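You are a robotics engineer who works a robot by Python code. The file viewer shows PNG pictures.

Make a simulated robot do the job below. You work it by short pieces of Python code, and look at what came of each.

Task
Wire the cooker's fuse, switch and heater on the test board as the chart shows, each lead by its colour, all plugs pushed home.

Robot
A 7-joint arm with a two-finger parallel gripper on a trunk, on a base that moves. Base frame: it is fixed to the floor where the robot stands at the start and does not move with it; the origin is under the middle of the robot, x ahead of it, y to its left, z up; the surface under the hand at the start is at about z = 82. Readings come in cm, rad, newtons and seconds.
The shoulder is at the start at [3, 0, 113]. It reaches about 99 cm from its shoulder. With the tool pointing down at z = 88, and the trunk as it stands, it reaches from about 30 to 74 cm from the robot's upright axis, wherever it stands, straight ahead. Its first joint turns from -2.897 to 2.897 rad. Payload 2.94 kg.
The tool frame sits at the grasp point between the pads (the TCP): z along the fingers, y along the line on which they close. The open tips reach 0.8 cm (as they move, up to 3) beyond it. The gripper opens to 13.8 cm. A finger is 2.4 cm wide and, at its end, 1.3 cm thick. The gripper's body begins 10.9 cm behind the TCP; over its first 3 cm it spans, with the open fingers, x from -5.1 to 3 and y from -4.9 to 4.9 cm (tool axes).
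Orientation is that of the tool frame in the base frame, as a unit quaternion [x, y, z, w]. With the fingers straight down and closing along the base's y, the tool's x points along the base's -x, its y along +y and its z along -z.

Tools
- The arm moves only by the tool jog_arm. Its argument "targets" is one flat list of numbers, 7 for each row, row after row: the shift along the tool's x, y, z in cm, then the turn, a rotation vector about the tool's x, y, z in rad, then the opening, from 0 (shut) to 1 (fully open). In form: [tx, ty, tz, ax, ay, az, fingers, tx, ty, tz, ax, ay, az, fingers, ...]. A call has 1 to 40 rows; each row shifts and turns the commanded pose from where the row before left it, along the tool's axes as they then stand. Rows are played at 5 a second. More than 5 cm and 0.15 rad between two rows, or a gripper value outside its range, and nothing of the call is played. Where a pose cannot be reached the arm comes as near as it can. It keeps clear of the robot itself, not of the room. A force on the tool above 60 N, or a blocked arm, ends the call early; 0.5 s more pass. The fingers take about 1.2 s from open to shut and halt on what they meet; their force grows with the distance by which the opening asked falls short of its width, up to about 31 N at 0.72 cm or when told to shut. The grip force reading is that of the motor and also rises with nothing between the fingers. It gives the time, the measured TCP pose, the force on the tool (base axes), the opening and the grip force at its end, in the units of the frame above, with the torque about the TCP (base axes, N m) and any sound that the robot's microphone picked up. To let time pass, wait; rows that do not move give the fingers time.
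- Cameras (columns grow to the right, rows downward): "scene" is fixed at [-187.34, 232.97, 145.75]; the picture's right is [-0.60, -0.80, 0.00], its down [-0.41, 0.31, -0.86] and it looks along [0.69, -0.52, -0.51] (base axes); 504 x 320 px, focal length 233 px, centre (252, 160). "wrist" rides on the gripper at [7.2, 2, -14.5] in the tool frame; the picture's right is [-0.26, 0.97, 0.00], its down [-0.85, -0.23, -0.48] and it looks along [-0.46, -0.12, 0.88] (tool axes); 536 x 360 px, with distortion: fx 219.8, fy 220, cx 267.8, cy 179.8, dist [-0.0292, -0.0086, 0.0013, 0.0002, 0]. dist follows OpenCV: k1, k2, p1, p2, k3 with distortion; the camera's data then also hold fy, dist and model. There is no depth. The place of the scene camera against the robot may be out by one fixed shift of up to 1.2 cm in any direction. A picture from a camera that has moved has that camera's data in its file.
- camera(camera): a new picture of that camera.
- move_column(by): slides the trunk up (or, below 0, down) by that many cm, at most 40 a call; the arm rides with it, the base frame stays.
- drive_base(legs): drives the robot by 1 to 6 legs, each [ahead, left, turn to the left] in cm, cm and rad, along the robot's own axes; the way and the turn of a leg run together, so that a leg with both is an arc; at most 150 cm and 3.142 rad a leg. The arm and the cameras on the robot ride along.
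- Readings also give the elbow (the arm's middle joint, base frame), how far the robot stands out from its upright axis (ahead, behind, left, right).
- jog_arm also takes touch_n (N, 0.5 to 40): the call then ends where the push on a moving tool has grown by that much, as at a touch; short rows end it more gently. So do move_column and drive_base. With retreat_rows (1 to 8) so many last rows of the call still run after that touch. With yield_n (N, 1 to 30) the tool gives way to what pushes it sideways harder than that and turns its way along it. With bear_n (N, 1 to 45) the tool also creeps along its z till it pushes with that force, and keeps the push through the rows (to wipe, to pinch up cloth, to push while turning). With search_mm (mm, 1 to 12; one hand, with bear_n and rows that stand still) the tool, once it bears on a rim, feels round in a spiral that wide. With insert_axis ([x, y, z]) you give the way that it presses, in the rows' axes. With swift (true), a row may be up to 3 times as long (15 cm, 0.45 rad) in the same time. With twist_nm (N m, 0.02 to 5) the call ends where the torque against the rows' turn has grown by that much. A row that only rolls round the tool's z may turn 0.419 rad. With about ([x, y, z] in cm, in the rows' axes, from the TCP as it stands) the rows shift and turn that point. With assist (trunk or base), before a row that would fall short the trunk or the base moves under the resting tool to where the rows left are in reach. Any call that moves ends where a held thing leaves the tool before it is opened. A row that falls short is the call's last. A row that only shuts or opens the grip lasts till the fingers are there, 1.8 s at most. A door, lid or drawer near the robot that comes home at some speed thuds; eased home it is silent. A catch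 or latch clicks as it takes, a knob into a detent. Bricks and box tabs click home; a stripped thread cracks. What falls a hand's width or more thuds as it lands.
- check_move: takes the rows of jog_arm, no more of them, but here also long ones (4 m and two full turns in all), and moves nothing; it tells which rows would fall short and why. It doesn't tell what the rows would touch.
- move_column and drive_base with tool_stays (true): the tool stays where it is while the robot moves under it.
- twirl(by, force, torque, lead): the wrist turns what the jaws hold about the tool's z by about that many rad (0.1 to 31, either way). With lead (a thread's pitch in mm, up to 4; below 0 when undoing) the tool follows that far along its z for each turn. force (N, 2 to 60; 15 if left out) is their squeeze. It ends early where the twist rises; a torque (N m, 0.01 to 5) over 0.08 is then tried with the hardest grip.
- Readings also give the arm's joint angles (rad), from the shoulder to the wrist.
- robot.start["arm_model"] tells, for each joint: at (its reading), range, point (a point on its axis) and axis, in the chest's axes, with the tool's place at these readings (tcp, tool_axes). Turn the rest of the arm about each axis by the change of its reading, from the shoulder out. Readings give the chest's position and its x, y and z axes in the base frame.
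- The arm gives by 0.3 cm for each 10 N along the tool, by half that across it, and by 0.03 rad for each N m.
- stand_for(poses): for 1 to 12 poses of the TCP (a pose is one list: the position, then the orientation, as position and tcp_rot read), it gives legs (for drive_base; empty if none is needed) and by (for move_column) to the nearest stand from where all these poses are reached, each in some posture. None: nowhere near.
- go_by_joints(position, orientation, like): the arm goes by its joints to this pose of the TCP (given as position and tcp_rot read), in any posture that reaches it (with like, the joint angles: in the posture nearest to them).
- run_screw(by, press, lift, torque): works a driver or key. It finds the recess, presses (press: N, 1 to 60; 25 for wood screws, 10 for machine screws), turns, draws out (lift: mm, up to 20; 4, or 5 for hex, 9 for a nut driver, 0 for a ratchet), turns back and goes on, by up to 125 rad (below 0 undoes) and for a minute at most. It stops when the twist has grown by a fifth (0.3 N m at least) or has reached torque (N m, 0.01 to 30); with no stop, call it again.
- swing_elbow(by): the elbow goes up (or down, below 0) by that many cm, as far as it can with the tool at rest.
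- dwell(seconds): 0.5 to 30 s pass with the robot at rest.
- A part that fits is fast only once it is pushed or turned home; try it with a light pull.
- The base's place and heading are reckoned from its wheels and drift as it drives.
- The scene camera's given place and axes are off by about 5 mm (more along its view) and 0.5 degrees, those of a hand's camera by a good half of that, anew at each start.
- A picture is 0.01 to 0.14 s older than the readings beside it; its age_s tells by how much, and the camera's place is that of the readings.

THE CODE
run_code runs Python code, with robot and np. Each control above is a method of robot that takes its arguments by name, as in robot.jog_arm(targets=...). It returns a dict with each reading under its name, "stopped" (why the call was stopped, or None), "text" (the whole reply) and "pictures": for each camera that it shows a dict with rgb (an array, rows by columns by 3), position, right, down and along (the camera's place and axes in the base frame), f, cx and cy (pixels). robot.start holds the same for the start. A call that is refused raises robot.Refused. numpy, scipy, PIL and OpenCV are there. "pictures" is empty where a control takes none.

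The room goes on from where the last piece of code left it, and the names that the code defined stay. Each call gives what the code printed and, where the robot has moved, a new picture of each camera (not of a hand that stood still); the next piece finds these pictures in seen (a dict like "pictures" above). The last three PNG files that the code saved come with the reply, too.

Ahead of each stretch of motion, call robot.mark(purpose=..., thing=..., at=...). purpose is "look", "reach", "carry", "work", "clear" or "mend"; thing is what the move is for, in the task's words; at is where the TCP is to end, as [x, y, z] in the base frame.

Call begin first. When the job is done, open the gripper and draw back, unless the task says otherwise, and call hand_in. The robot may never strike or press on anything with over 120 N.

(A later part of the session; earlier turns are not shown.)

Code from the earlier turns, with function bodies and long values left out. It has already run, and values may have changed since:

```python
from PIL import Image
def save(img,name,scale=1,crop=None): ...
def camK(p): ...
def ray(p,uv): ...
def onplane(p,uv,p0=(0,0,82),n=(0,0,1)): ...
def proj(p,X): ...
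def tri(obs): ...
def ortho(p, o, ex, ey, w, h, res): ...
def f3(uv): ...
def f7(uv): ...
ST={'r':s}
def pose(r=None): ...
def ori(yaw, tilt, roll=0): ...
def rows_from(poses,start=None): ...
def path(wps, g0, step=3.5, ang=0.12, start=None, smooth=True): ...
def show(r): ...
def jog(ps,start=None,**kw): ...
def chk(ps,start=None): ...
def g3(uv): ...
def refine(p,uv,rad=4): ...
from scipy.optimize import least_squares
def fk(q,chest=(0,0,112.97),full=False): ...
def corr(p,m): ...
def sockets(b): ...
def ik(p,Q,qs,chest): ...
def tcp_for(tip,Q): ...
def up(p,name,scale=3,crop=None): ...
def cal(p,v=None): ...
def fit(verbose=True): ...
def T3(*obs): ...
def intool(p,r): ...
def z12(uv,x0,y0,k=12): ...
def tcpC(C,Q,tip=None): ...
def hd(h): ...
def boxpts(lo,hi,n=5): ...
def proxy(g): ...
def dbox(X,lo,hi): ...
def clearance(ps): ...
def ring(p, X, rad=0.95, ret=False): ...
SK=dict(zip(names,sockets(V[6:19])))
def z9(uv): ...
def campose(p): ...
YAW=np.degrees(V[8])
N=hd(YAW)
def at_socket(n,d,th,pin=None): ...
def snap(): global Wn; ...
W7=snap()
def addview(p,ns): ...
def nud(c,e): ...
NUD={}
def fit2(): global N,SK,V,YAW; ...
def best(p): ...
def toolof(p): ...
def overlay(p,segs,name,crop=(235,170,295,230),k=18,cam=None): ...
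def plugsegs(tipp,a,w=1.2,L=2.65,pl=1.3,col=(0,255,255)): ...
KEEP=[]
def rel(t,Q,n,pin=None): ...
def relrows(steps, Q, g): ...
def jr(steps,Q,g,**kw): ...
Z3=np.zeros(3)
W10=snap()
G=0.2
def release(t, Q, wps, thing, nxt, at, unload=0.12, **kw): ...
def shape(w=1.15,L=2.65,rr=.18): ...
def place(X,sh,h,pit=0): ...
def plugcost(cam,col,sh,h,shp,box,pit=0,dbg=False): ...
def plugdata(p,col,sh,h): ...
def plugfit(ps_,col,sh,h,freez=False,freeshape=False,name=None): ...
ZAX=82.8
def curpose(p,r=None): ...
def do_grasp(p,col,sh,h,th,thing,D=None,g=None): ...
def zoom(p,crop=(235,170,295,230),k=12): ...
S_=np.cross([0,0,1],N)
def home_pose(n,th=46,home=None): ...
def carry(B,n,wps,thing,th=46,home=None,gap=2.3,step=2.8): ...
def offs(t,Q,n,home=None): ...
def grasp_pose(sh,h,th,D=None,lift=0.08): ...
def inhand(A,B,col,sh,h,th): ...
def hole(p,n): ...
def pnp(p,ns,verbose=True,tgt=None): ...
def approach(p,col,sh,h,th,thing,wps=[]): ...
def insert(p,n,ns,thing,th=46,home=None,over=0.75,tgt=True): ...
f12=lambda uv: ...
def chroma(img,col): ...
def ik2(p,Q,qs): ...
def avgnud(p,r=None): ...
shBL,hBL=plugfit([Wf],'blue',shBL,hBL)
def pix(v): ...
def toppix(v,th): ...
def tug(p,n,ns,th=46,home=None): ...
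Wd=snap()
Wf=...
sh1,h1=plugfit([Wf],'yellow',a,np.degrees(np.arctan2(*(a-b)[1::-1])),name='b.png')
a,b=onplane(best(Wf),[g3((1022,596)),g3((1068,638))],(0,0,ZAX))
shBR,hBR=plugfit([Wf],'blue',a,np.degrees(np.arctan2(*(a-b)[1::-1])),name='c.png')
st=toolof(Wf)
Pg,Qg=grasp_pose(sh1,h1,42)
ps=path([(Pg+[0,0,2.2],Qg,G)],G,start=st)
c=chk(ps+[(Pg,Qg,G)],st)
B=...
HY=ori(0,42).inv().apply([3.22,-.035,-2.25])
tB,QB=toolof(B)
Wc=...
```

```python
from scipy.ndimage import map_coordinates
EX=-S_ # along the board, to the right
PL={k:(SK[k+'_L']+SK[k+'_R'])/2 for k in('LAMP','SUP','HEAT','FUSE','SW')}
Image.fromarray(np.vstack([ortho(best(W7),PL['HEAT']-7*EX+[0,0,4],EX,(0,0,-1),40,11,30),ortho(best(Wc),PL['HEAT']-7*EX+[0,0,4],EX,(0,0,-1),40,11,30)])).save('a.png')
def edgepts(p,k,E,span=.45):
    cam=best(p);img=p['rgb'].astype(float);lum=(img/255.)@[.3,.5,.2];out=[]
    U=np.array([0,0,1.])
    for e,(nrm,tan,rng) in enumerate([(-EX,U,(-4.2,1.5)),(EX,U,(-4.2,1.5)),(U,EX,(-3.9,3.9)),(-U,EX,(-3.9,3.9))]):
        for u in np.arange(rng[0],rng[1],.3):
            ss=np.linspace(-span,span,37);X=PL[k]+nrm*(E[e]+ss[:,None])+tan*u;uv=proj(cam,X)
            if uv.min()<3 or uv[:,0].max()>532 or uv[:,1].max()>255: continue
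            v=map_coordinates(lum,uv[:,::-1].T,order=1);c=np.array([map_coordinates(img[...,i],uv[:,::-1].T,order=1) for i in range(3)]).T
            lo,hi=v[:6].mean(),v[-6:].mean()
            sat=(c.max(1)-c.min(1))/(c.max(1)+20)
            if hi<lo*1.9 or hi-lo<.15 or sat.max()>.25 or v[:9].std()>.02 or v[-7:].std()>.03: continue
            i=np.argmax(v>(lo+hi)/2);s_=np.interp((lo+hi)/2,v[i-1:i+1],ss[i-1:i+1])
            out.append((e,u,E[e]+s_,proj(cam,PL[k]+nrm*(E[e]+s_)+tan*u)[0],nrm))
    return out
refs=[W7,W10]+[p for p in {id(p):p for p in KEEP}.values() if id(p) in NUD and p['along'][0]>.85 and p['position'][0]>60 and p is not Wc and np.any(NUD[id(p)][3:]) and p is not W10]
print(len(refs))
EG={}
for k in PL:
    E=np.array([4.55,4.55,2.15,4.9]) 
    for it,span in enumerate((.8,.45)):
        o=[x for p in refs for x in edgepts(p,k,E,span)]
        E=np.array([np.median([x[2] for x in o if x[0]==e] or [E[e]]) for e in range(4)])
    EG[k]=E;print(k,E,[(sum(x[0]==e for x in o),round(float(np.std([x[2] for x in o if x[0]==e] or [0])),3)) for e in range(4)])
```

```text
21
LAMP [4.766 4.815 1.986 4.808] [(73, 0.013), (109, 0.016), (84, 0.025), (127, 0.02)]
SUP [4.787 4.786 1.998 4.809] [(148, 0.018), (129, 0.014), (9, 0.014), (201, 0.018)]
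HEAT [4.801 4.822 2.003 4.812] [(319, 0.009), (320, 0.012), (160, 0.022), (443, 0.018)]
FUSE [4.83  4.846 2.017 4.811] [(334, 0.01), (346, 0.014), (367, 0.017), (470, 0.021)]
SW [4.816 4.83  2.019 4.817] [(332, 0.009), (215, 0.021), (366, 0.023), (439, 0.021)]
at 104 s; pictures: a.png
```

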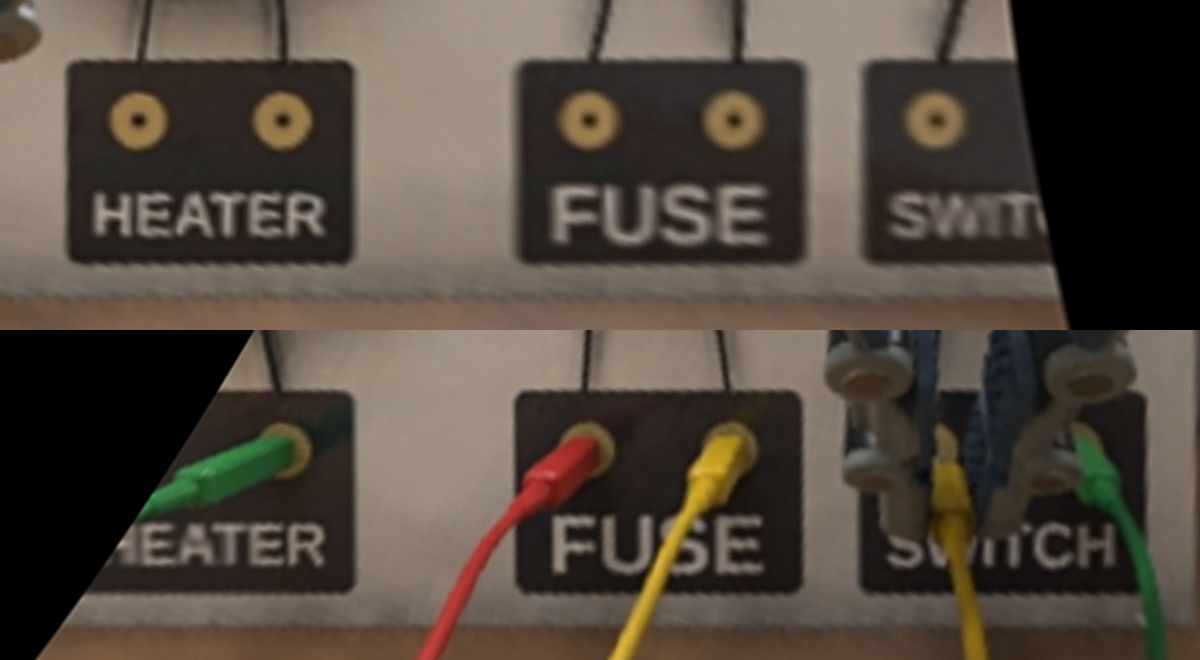

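```python
pnp_ring=pnp
def pnp(p,ns=None,verbose=True,tgt=None):
    KEEP.append(p)
    for span in(.7,.45):
        o=[(k,)+x for k in PL for x in edgepts(p,k,EG[k],span)]
        uv=np.array([x[4] for x in o]);nr=np.array([x[5] for x in o]);d0=np.array([PL[x[0]]@x[5]+EG[x[0]][x[1]] for x in o])
        f=lambda x:np.r_[((onplane(nud(cal(p),x),uv,SK['HEAT_L'],N)*nr).sum(1)-d0)/.04,x[:3]/.1,x[3:]/.0015]
        s_=least_squares(f,NUD.get(id(p),np.zeros(6)),loss='soft_l1',f_scale=1,x_scale='jac');NUD[id(p)]=s_.x
    if verbose: print('nudge',s_.x[:3],s_.x[3:]*1000,'n',len(o),'rms %.3f'%(np.sqrt(np.mean(s_.fun[:-6]**2))*.04))
    return toolof(p)
print(toolof(Wd)[0],end=' ');print(pnp(Wd)[0])
t,Q=pnp(Wc);o=offs(t,Q,'SW_L',HY);print(o)
if abs(o[1])<.6 and abs(o[2])<.4:
    Wd,ok=insert(Wc,'SW_L',None,'yellow lead, plug into SWITCH left',42,HY,tgt=False)
    if ok: Wd=tug(Wd,'SW_L',None,42,HY)
    Image.fromarray(np.hstack([zoom(Wc),zoom(Wd)])).save('b.png')
```

```text
[ 80.119 -18.097  90.453] nudge [-0.119 -0.012 -0.043] [ 1.652  0.416 -0.427] n 211 rms 0.012
[ 80.126 -18.095  90.456]
nudge [-0.126 -0.164  0.082] [0.028 0.868 0.736] n 163 rms 0.014
[-2.147 -0.237  0.018]
nudge [-0.126 -0.164  0.082] [0.021 0.868 0.739] n 163 rms 0.014
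offset [-2.146 -0.237  0.018]
{'time': 105.6, 'stopped': None, 'position': [79.74, -24.77, 90.43], 'tcp_rot': [-0.028, 0.934, 0.011, 0.355], 'force': [-3.3, -0.6, -2.2], 'wrist_torque': [0.0, 0.18, -0.01], 'grip_width': 1.14, 'finger_force': 30.7, 'joint angles': [0.318, 0.627, -0.232, 1.328, 0.798, 0.682, -1.023], 'elbow': [32.54, -8.12, 120.01]}
["joints allow a turn about the tool's z of: [4.189, -3.142]", 'trunk travel left (down, up): [-15.0, 30.4]', 'robot x, y, heading: [7.25, 0.48, -0.002]', 'chest position: [7.25, -0.02, 92.85]']
nudge [-0.093 -0.049  0.015] [ 0.689 -0.01  -0.024] n 150 rms 0.011
entered [-0.973  0.049  0.009]
{'time': 107.5, 'stopped': None, 'position': [80.68, -24.65, 90.44], 'tcp_rot': [-0.029, 0.935, 0.011, 0.354], 'force': [-14.6, 2.2, -0.1], 'wrist_torque': [0.04, 0.34, 0.11], 'grip_width': 1.14, 'finger_force': 30.6, 'joint angles': [0.312, 0.66, -0.237, 1.272, 0.785, 0.707, -0.995], 'elbow': [33.48, -8.48, 119.22]}
["joints allow a turn about the tool's z of: [4.189, -2.967]", 'trunk travel left (down, up): [-15.0, 30.4]', 'robot x, y, heading: [7.25, 0.48, -0.002]', 'chest position: [7.18, -0.03, 93.0]', 'heard: snap']
nudge [-0.124 -0.068  0.012] [ 0.475 -0.028 -1.478] n 160 rms 0.012
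offset [ 0.019  0.033 -0.004]
{'time': 108.6, 'stopped': None, 'position': [80.63, -24.67, 90.38], 'tcp_rot': [-0.029, 0.932, 0.011, 0.361], 'force': [7.2, 0.4, -4.1], 'wrist_torque': [-0.02, 0.0, 0.03], 'grip_width': 1.14, 'finger_force': 30.5, 'joint angles': [0.321, 0.644, -0.222, 1.304, 0.803, 0.679, -1.023], 'elbow': [33.23, -8.37, 119.56]}
['mean force: [7.41, -0.16, -3.33]', "joints allow a turn about the tool's z of: [4.189, -2.967]", 'trunk travel left (down, up): [-15.0, 30.4]', 'robot x, y, heading: [7.26, 0.48, -0.002]', 'chest position: [7.32, -0.05, 93.03]']
nudge [-0.146 -0.073  0.03 ] [0.172 0.451 0.008] n 156 rms 0.010
after pull [ 0.009  0.037 -0.009]
at 109 s; pictures: scene, wrist, b.png
```

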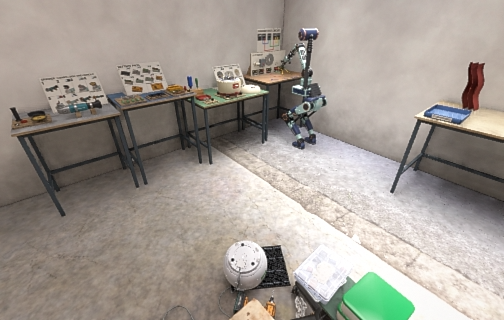

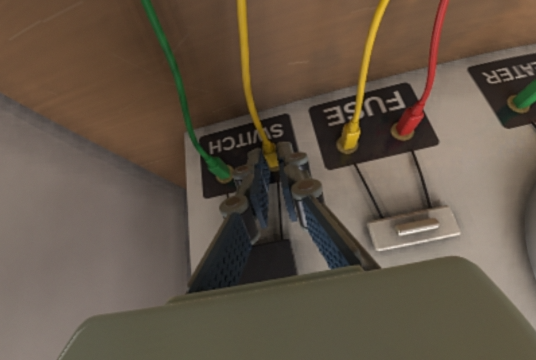

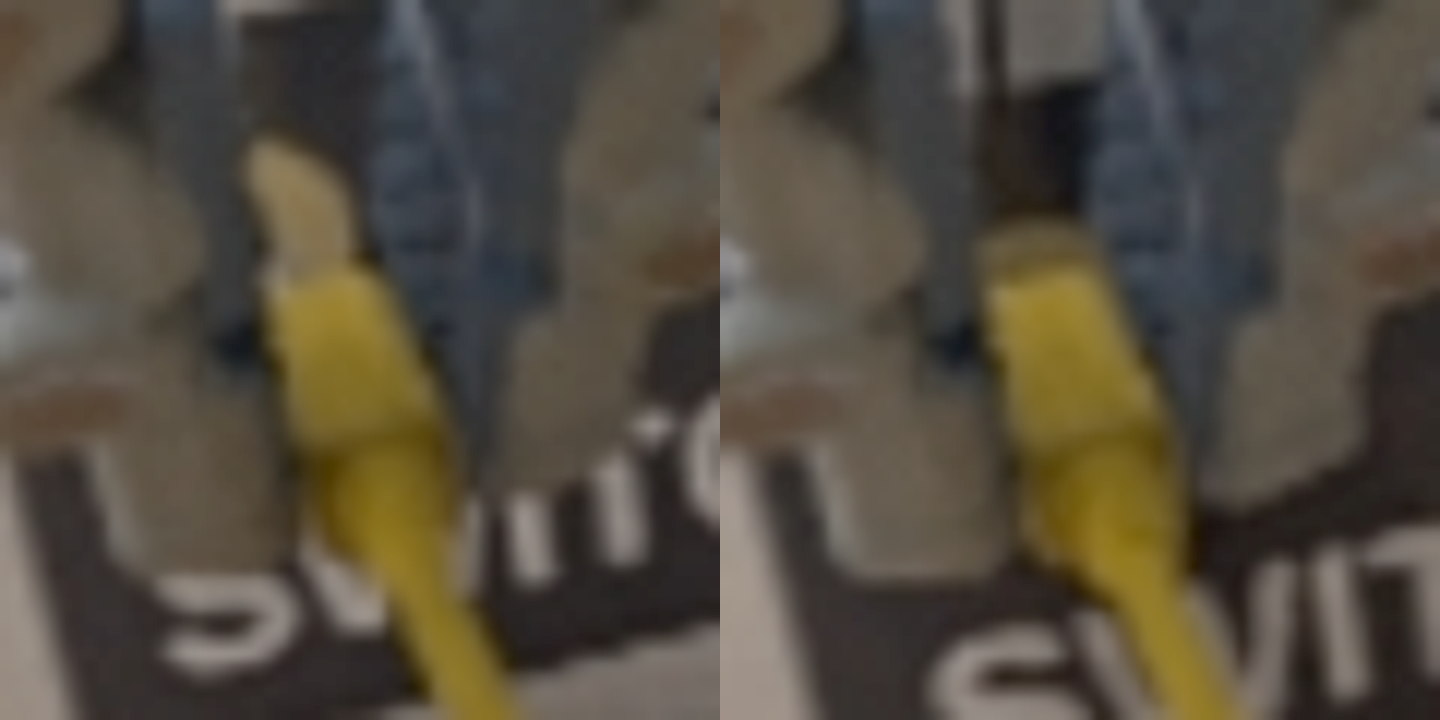

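```python
def tug(p,n,ns,th=46,home=None):
    Qh=ori(YAW,th);f=-np.array(ST['r']['force'])@N
    d=max(f,0)/22+0.17
    r=jr([-d*.55*N,-d*.35*N,-d*.1*N,Z3,Z3],Qh,0)
    q=snap();t,Q=pnp(q,ns);print('after pull',offs(t,Q,n,home));return q
PLUGGED=['SUP_R','FUSE_L','SW_R','HEAT_R','FUSE_R','SW_L']
t,Q=toolof(Wd)
shBR=np.array([43.95,-39.2,82.8])
Pg,Qg=grasp_pose(shBR,hBR,42)
r=release(t,Q,[((62,-29,95),ori(-42,42),G),(Pg+[0,0.3,3.6],Qg,G)],'yellow lead, plug in SWITCH left','blue lead, right plug',Pg,unload=.28)
Wf=snap();avgnud(Wf);up(Wf,'a.png')
sh1,h1=plugfit([Wf],'blue',shBR,hBR,name='b.png')
```

```text
clear: [('tip-SW_L', 3.3), ('tip-table', 3.4), ('tip-SW_R', 3.9), ('tip-fs', 4.7), ('tip-FUSE_R', 5.2), ('tip-board', 6.7), ('link-table', 8.8)]
every row is in reach
{'time': 113.3, 'stopped': None, 'position': [43.62, -35.75, 88.96], 'tcp_rot': [0.681, 0.638, -0.262, 0.244], 'force': [-0.2, 0.6, -0.2], 'wrist_torque': [0.01, -0.01, 0.01], 'grip_width': 2.8, 'finger_force': 0.1, 'joint angles': [-0.693, 0.644, -1.499, 2.073, 0.084, 0.559, 0.941], 'elbow': [29.19, 11.36, 121.57]}
["joints allow a turn about the tool's z of: [2.967, -4.712]", 'trunk travel left (down, up): [-15.0, 30.4]', 'robot x, y, heading: [7.25, 0.48, -0.002]', 'chest position: [7.19, -0.05, 93.14]']
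blue shoulder [ 43.991 -39.16   82.8  ] heading -92.0 shape [1.02 2.7 ] cost 6.0
at 113 s; pictures: scene, wrist, a.png, b.png
```

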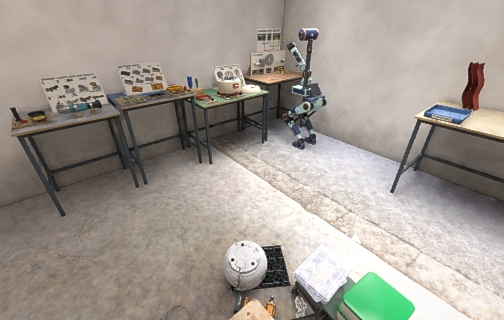

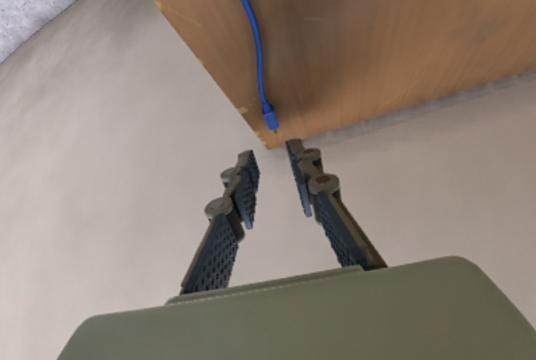

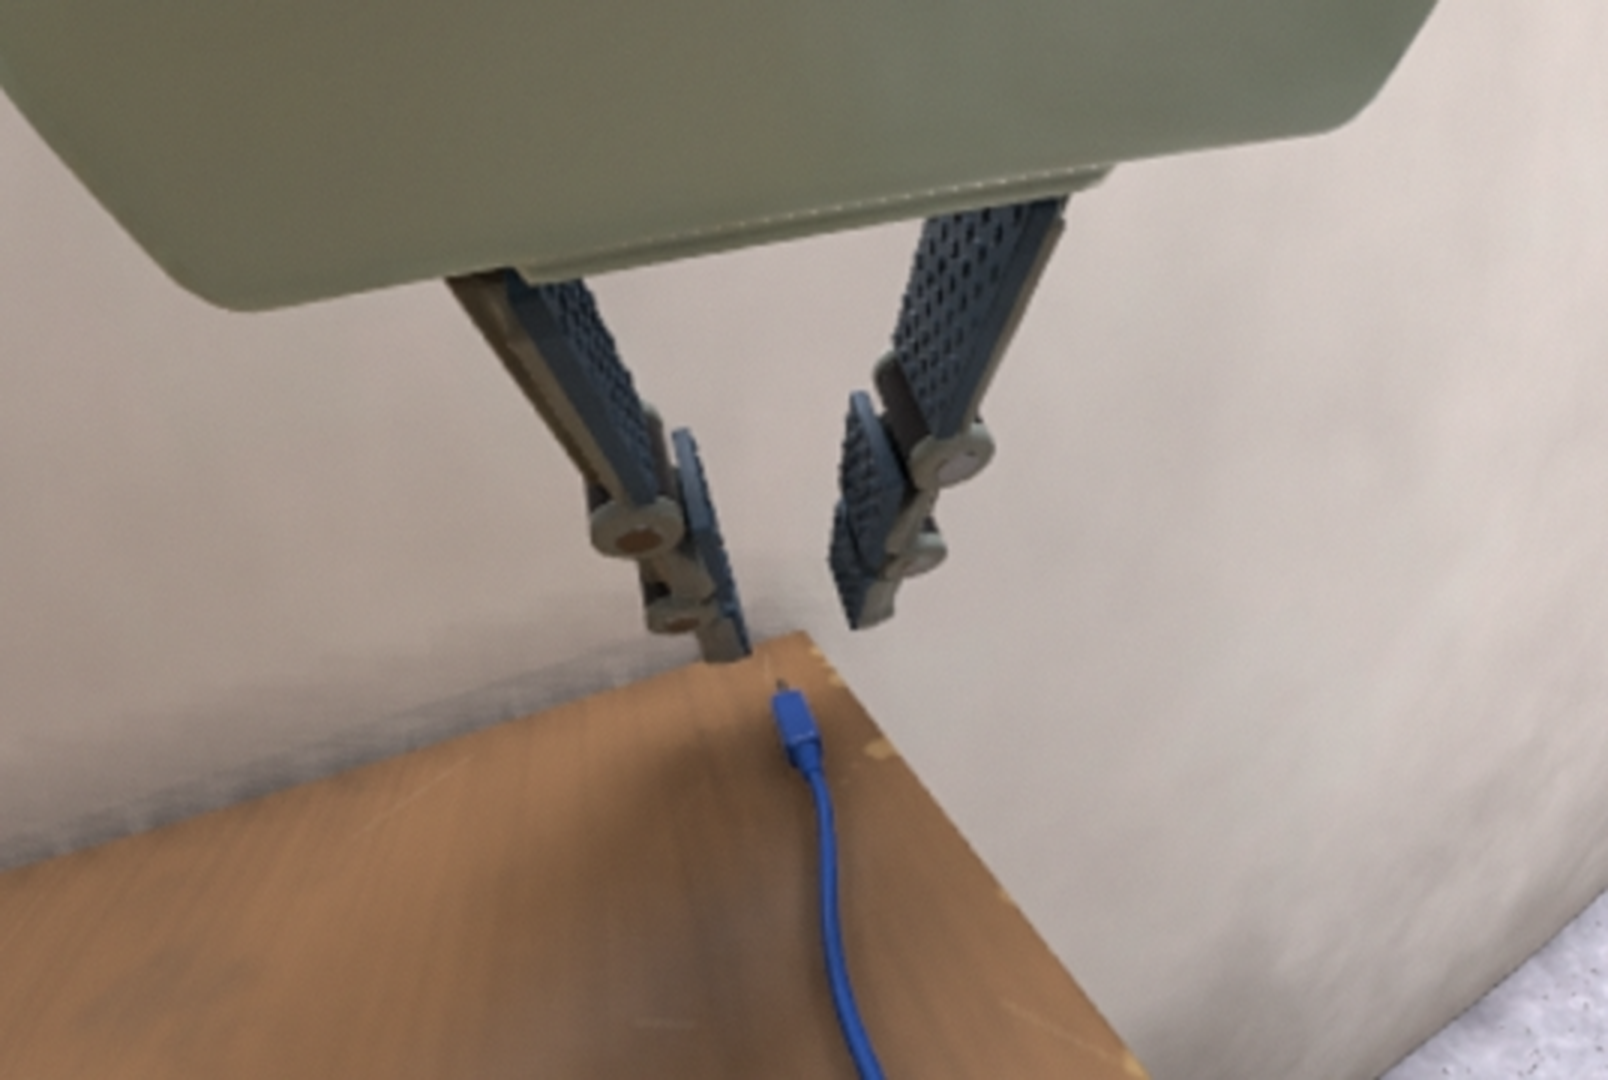

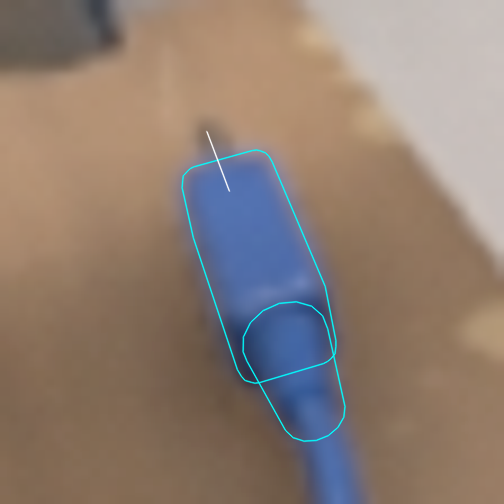

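```python
A,B=do_grasp(Wf,'blue',sh1,h1,42,'blue lead, right plug')
avgnud(A);avgnud(B)
HB=inhand(A,B,'blue',sh1,h1,42)
Image.fromarray(np.hstack([zoom(A),zoom(B)])).save('a.png')
```

```text
{'time': 116.0, 'stopped': "stopped in row 6: the force on the tool changed by as much as was asked; the commanded pose now lies on the row's line, as far along as the tool got", 'position': [44.12, -36.1, 84.97], 'tcp_rot': [0.67, 0.65, -0.257, 0.252], 'force': [-0.5, 0.0, 0.3], 'wrist_torque': [0.0, 0.05, 0.0], 'grip_width': 2.8, 'finger_force': 0.2, 'joint angles': [-0.616, 0.674, -1.391, 2.122, 0.117, 0.433, 0.935], 'elbow': [30.97, 10.58, 120.78]}
["joints allow a turn about the tool's z of: [2.967, -4.887]", 'trunk travel left (down, up): [-15.0, 30.3]', 'robot x, y, heading: [7.25, 0.48, -0.002]', 'chest position: [7.19, -0.05, 93.14]', "stopped in row 6: the force on the tool changed by as much as was asked; the commanded pose now lies on the row's line, as far along as the tool got"]
at [ 44.094 -36.289  84.904] aim [ 44.096 -36.084  85.043]
{'time': 117.2, 'stopped': None, 'position': [44.06, -36.18, 85.21], 'tcp_rot': [0.67, 0.65, -0.257, 0.252], 'force': [-0.8, -0.6, 0.0], 'wrist_torque': [-0.04, 0.02, 0.0], 'grip_width': 1.14, 'finger_force': 31.2, 'joint angles': [-0.62, 0.672, -1.395, 2.122, 0.115, 0.435, 0.935], 'elbow': [30.56, 10.49, 120.74]}
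["joints allow a turn about the tool's z of: [2.967, -4.887]", 'trunk travel left (down, up): [-15.0, 30.3]', 'robot x, y, heading: [7.25, 0.48, -0.002]', 'chest position: [7.19, -0.05, 93.14]']
at [ 44.222 -36.23   85.24 ]
blue shoulder [ 43.948 -39.133  82.8  ] heading -91.8 shape [1.02 2.7 ] cost 13.4
in hand (along,side,up): from picture [ 2.902 -0.03  -2.257] from poses [ 2.954  0.023 -2.334]
home [ 3.008 -0.035 -2.355]
at 117 s; pictures: scene, wrist, c.png, a.png
```

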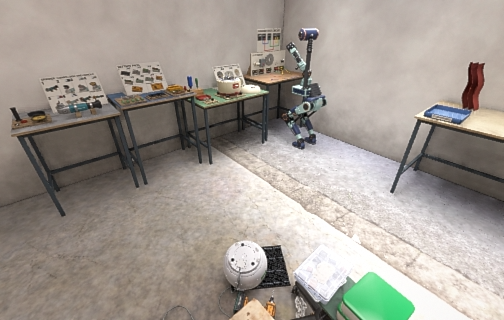

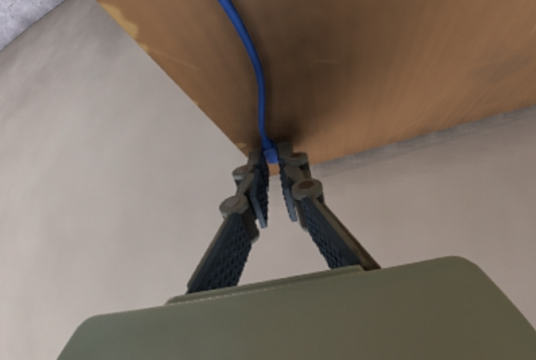

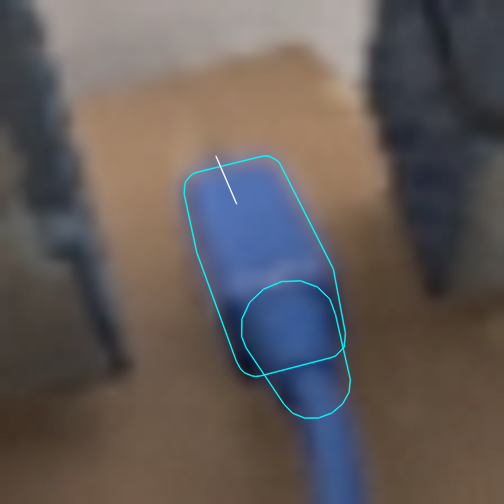

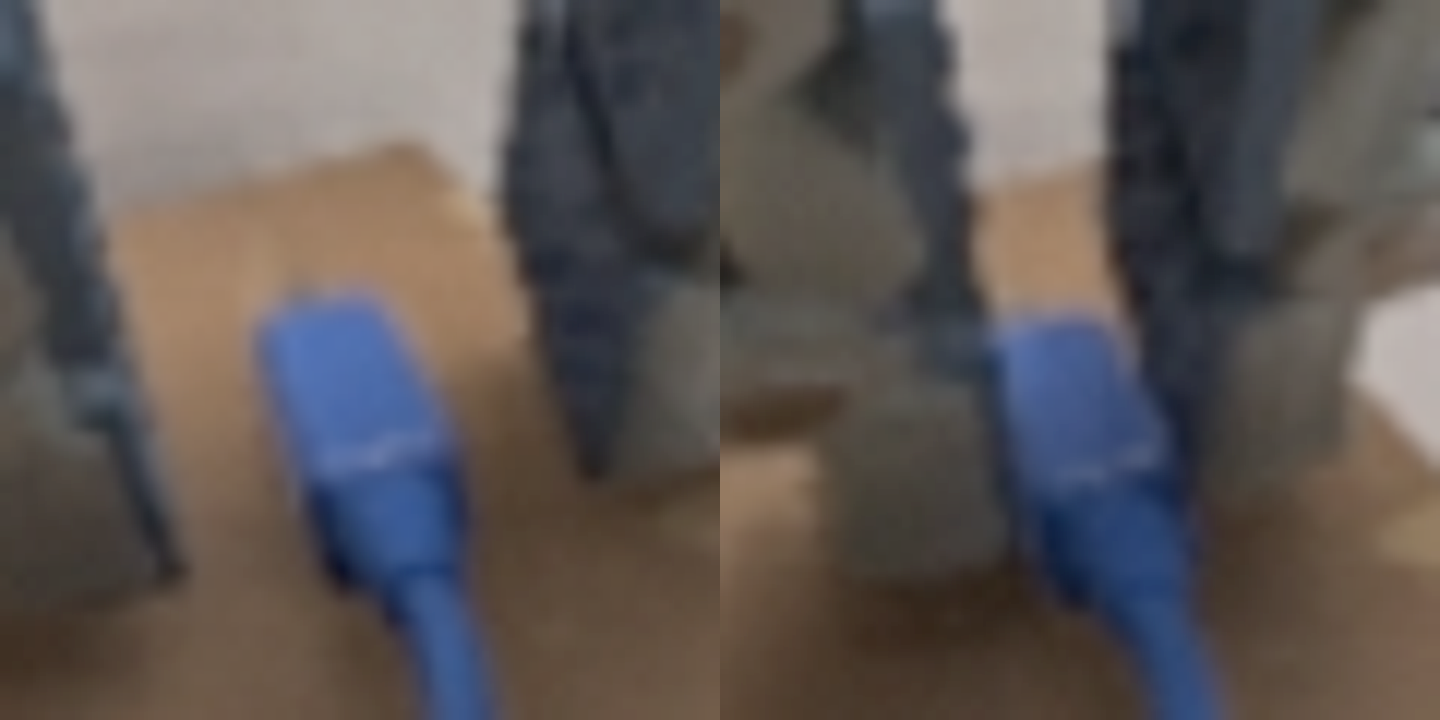

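```python
def solve_home(al,front,th):
    z=-2.3
    for i in range(5):
        z+=(toppix(ori(0,th).inv().apply([al,-.035,z]),th)[0][1]-front)/12*.095
    v=ori(0,th).inv().apply([al,-.035,z]);print('home',al,z,toppix(v,th));return v
HB=solve_home(3.0,319,42)
tB,QB=toolof(B)
Wc=carry(B,'HEAT_L',[(tB+[1.5,0.2,3.8],ori(-88,42),0),((57,-33,93),ori(-62,42),0),((67.5,-21,94.5),ori(-35,42),0),((70,-3.5,93.3),ori(-6,42),0)],'blue lead, plug to HEATER left',th=42,home=HB,step=3.3)
up(Wc,'a.png')
Image.fromarray(np.hstack([zoom(B),zoom(Wc)])).save('b.png')
save(robot.camera(camera='scene')['pictures']['scene']['rgb'],'c.png',14,(235,45,315,100))
```

```text
home 3.0 -2.4926352086782844 (array([316.879, 319.   ]), array([385.667, 475.078]))
clear: [('tip-HEAT_R', 2.3), ('tip-board', 2.7), ('tip-heater', 2.7), ('tip-table', 5.4), ('link-heater', 5.4), ('link-supply', 5.6), ('link-HEAT_R', 6.2)]
clear: [('tip-board', 0.5), ('tip-heater', 1.1), ('tip-HEAT_R', 1.9), ('link-heater', 3.1), ('link-supply', 4.5), ('body-heater', 4.8), ('link-HEAT_R', 4.8)]
every row is in reach
{'time': 121.5, 'stopped': None, 'position': [77.14, 1.64, 90.7], 'tcp_rot': [-0.027, 0.935, 0.011, 0.355], 'force': [0.4, -0.2, 0.5], 'wrist_torque': [0.01, -0.04, -0.01], 'grip_width': 1.14, 'finger_force': 30.4, 'joint angles': [-0.227, 0.394, -0.274, 1.7, 0.403, 0.354, -0.375], 'elbow': [27.07, 2.7, 124.97]}
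["joints allow a turn about the tool's z of: [4.014, -3.84]", 'trunk travel left (down, up): [-15.0, 30.3]', 'robot x, y, heading: [7.25, 0.48, -0.002]', 'chest position: [7.18, -0.05, 93.14]']
at 121 s; pictures: scene, wrist, a.png, b.png, c.png
```

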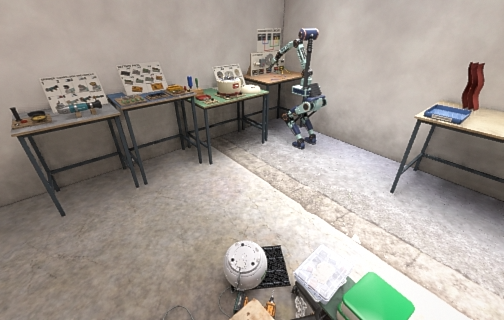

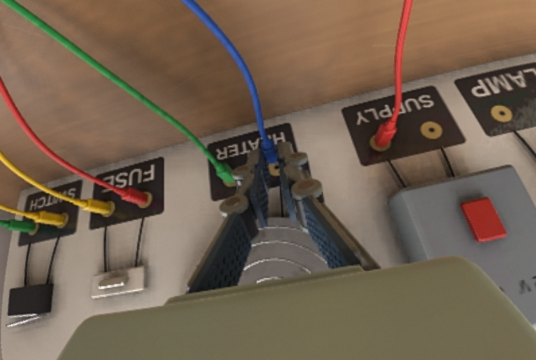

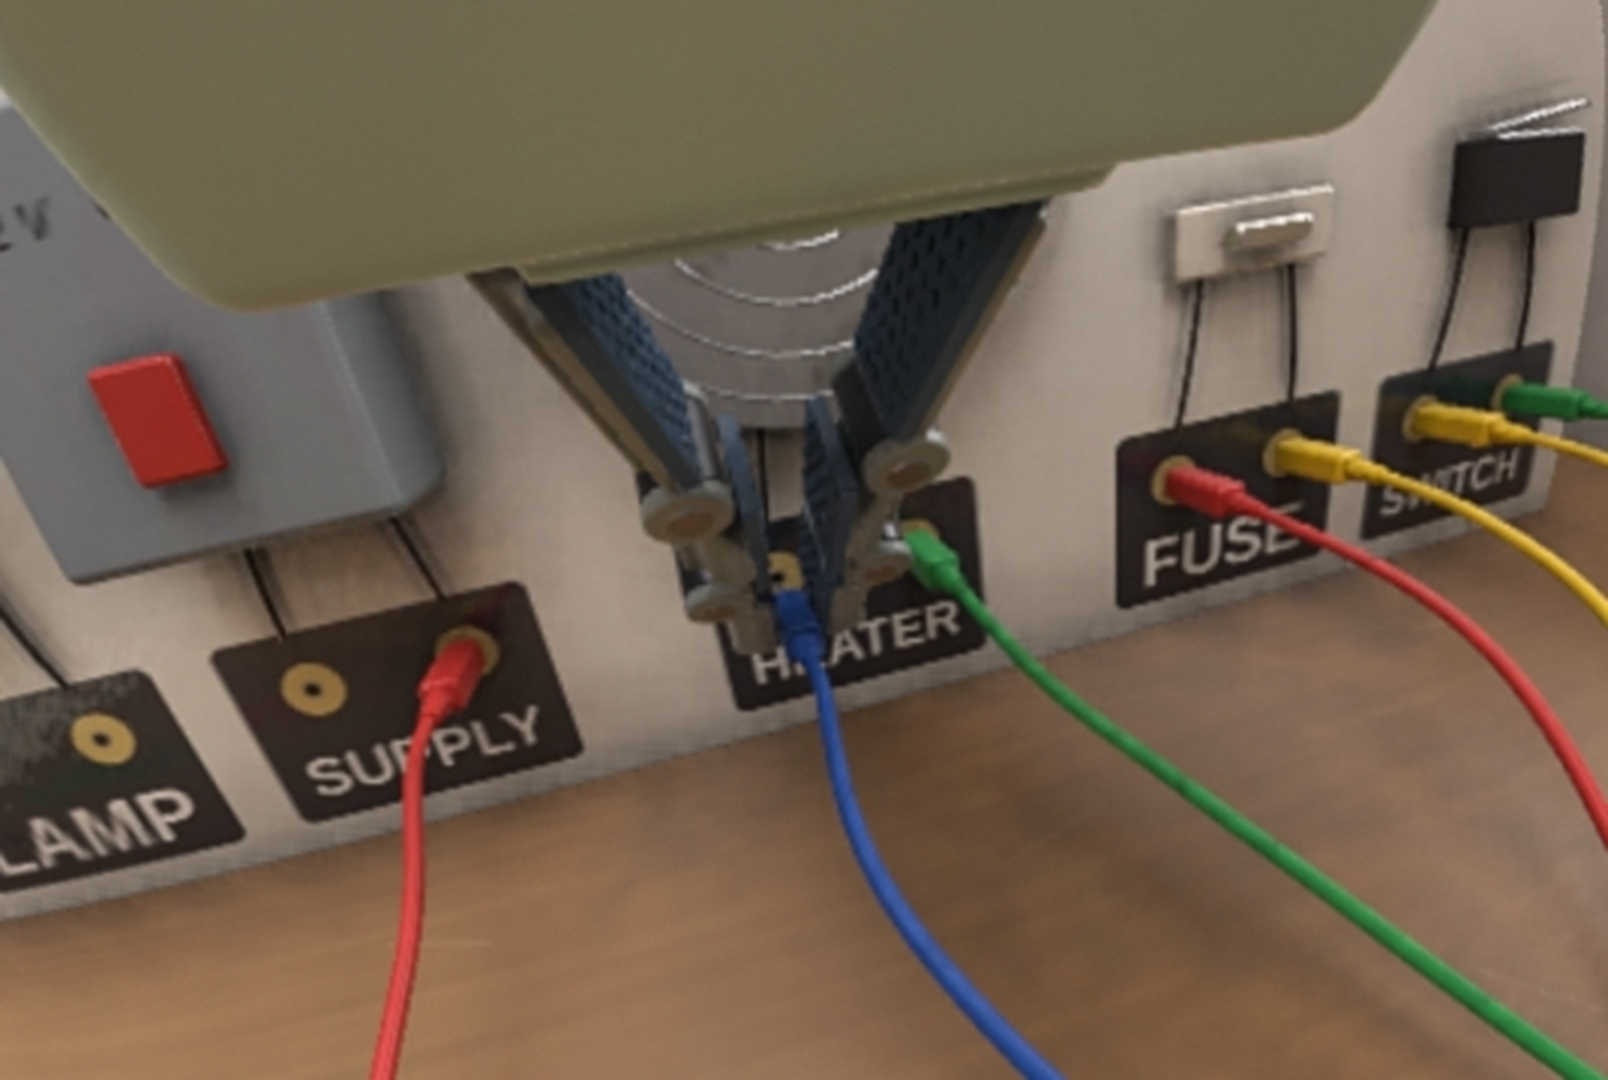

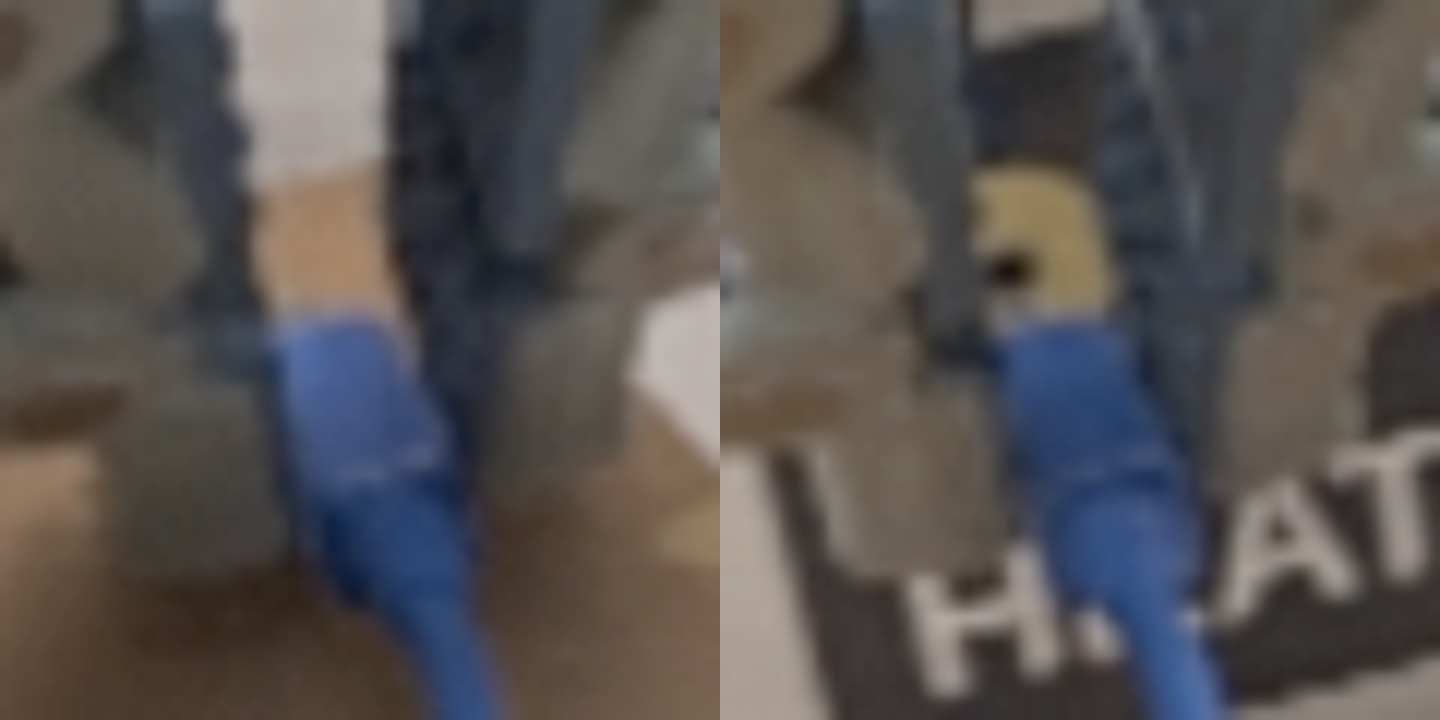

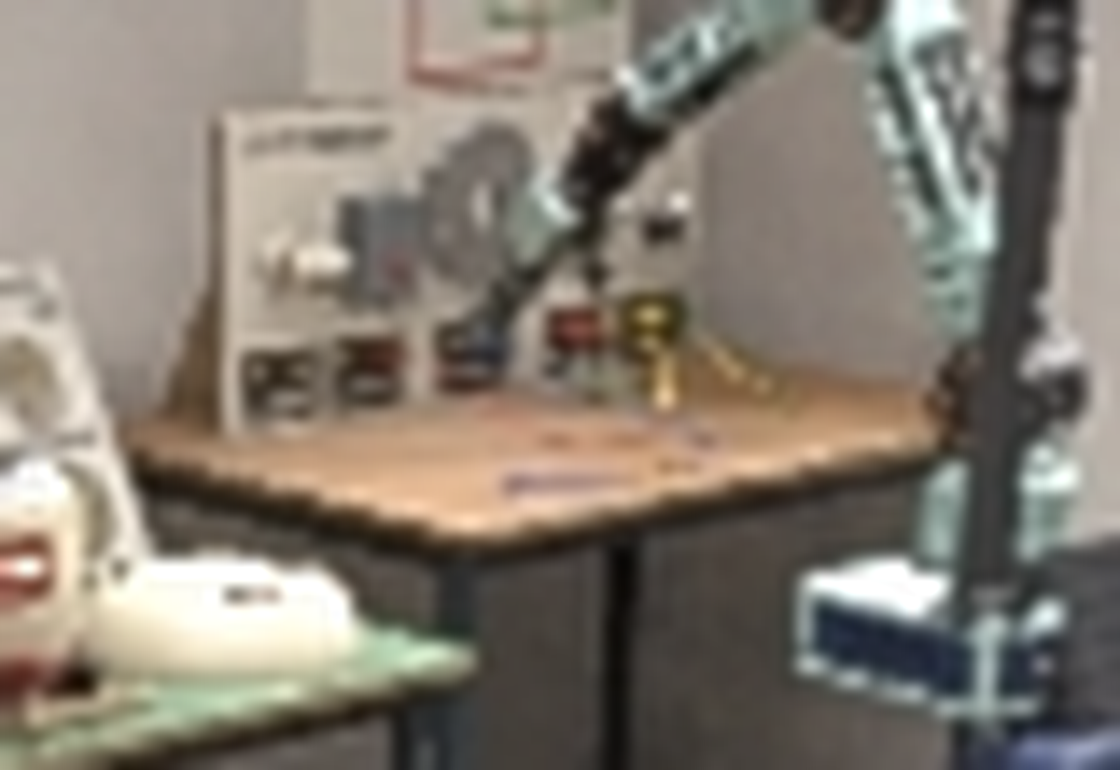

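```python
Wd,ok=insert(Wc,'HEAT_L',None,'blue lead, plug into HEATER left',42,HB,tgt=False)
if ok: Wd=tug(Wd,'HEAT_L',None,42,HB)
Image.fromarray(np.hstack([zoom(Wc),zoom(Wd)])).save('b.png')
Sn=robot.camera(camera='scene')['pictures']['scene']
f14=lambda uv:(np.array(uv)+.5)/14-.5+[235,45]
print('blue now',onplane(Sn,f14((520,485)),(0,0,82.8)),'table corner',onplane(Sn,f14((462,540)),(0,0,82.25)),'orig px',(proj(Sn,(46.4,24.6,82.8))-[235,45]+.5)*14,(proj(Sn,(37.3,38.8,82.25))-[235,45]+.5)*14)
```

```text
nudge [0.144 0.013 0.001] [-2.206  1.937 -0.938] n 275 rms 0.015
offset [-2.004  0.048 -0.066]
{'time': 123.0, 'stopped': None, 'position': [78.4, 1.89, 90.67], 'tcp_rot': [-0.028, 0.933, 0.009, 0.358], 'force': [-2.8, 1.3, 0.8], 'wrist_torque': [0.03, 0.08, 0.07], 'grip_width': 1.14, 'finger_force': 31.3, 'joint angles': [-0.223, 0.428, -0.274, 1.653, 0.401, 0.367, -0.368], 'elbow': [27.95, 3.09, 124.24]}
["joints allow a turn about the tool's z of: [3.84, -3.84]", 'trunk travel left (down, up): [-15.0, 30.3]', 'robot x, y, heading: [7.25, 0.48, -0.002]', 'chest position: [7.18, -0.04, 93.14]']
nudge [-0.076 -0.039  0.081] [-1.162  0.925 -0.915] n 268 rms 0.012
entered [-0.785  0.052 -0.025]
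{'time': 124.8, 'stopped': None, 'position': [79.18, 1.76, 90.52], 'tcp_rot': [-0.03, 0.934, 0.012, 0.355], 'force': [-13.3, -0.9, 1.3], 'wrist_torque': [-0.02, 0.3, 0.02], 'grip_width': 1.14, 'finger_force': 30.7, 'joint angles': [-0.22, 0.454, -0.274, 1.613, 0.4, 0.389, -0.361], 'elbow': [28.6, 3.21, 123.89]}
["joints allow a turn about the tool's z of: [3.84, -3.84]", 'trunk travel left (down, up): [-15.0, 30.3]', 'robot x, y, heading: [7.25, 0.48, -0.002]', 'chest position: [7.22, -0.08, 92.95]', 'heard: snap']
nudge [-0.116 -0.076 -0.053] [-0.481  0.33   0.004] n 258 rms 0.013
offset [ 0.05   0.045 -0.027]
{'time': 125.9, 'stopped': None, 'position': [79.14, 1.76, 90.47], 'tcp_rot': [-0.029, 0.931, 0.011, 0.363], 'force': [2.3, -0.2, -0.3], 'wrist_torque': [0.0, -0.05, -0.01], 'grip_width': 1.14, 'finger_force': 30.9, 'joint angles': [-0.215, 0.442, -0.265, 1.635, 0.407, 0.358, -0.372], 'elbow': [28.31, 3.12, 123.98]}
['mean force: [2.71, -0.41, -0.37]', "joints allow a turn about the tool's z of: [3.84, -3.84]", 'trunk travel left (down, up): [-15.0, 30.3]', 'robot x, y, heading: [7.26, 0.48, -0.002]', 'chest position: [7.3, -0.12, 93.04]']
nudge [-0.003 -0.061 -0.045] [ 0.954  1.322 -0.746] n 254 rms 0.012
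after pull [ 0.052  0.047 -0.041]
blue now [[45.229 26.475 82.8  ]] table corner [[33.225 43.553 82.25 ]] orig px [[527.499 480.783]] [[473.834 524.865]]
at 126 s; pictures: scene, wrist, b.png
```

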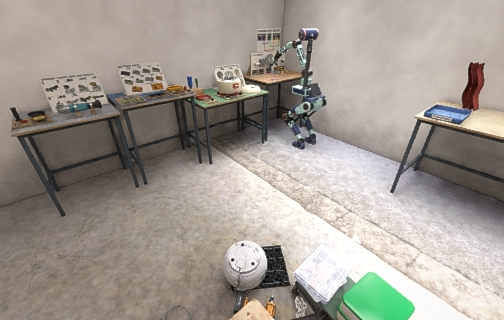

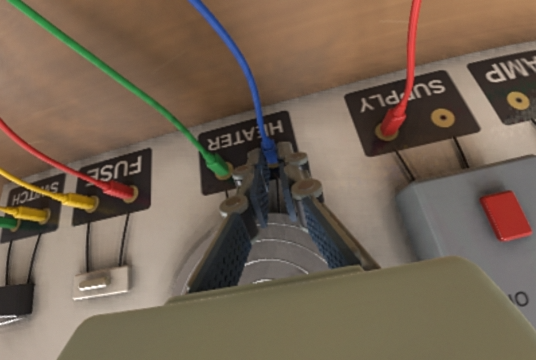

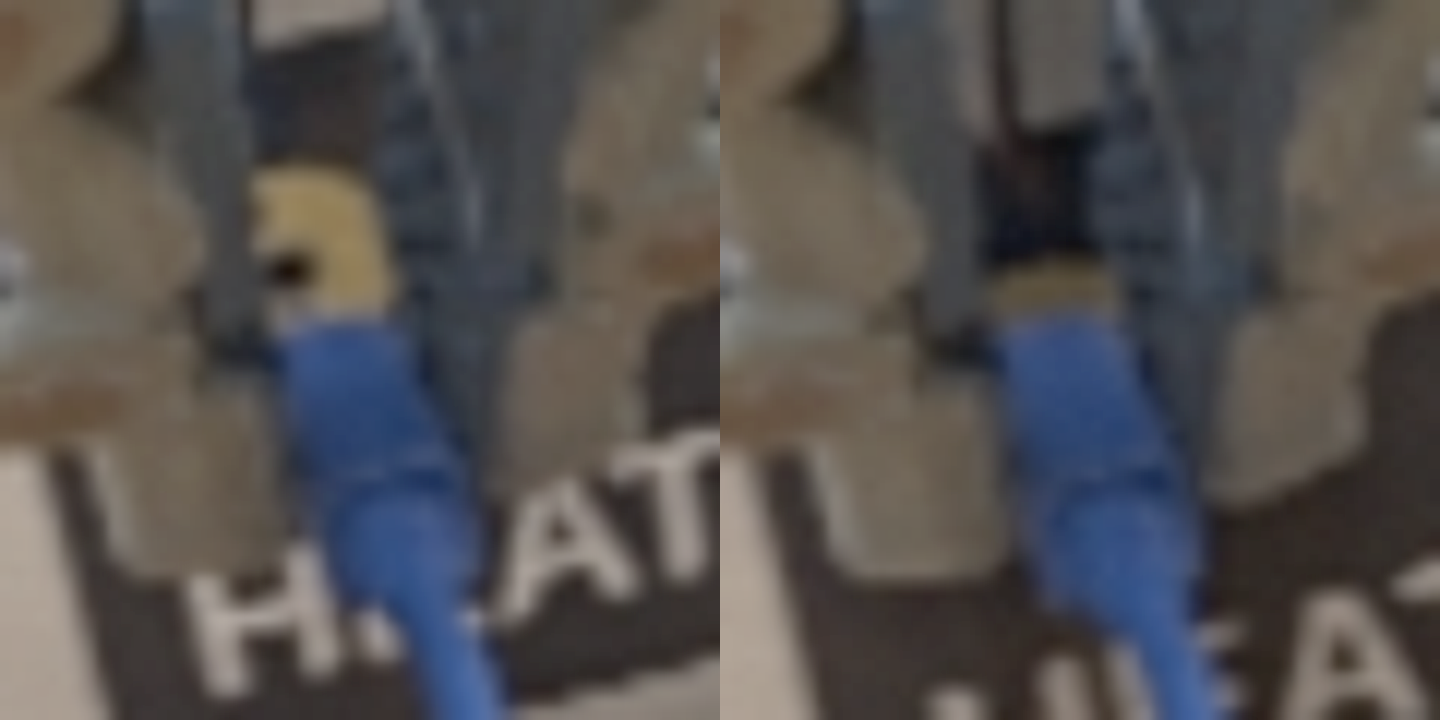

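```python
PLUGGED=['SUP_R','FUSE_L','SW_R','HEAT_R','FUSE_R','SW_L','HEAT_L']
t,Q=toolof(Wd)
Pg,Qg=grasp_pose(shBL,hBL,47)
r=release(t,Q,[((64,8,95.5),ori(28,44),G),((50.5,18.5,92.5),ori(66,46),G)],'blue lead, plug in HEATER left','blue lead, left plug',Pg,unload=.12)
We=snap();avgnud(We);up(We,'a.png')
Image.fromarray(ortho(best(We),(70,45,82.55),(0,-1,0),(-1,0,0),45,36,22)).save('b.png')
```

```text
clear: [('tip-HEAT_L', 4.5), ('tip-heater', 5.7), ('tip-HEAT_R', 5.7), ('tip-supply', 5.9), ('tip-SUP_R', 6.9), ('tip-table', 7.4), ('tip-board', 7.8)]
every row is in reach
{'time': 129.8, 'stopped': None, 'position': [50.31, 18.42, 92.42], 'tcp_rot': [-0.498, 0.772, 0.214, 0.331], 'force': [-0.9, 0.0, -0.3], 'wrist_torque': [0.0, -0.03, -0.04], 'grip_width': 2.8, 'finger_force': 0.0, 'joint angles': [-0.016, -0.051, 0.0, 2.253, 1.051, 0.855, -1.826], 'elbow': [11.89, 0.21, 129.17]}
["joints allow a turn about the tool's z of: [4.712, -1.047]", 'trunk travel left (down, up): [-15.0, 30.3]', 'robot x, y, heading: [7.25, 0.48, -0.002]', 'chest position: [7.27, -0.12, 93.04]']
at 130 s; pictures: scene, wrist, a.png, b.png
```

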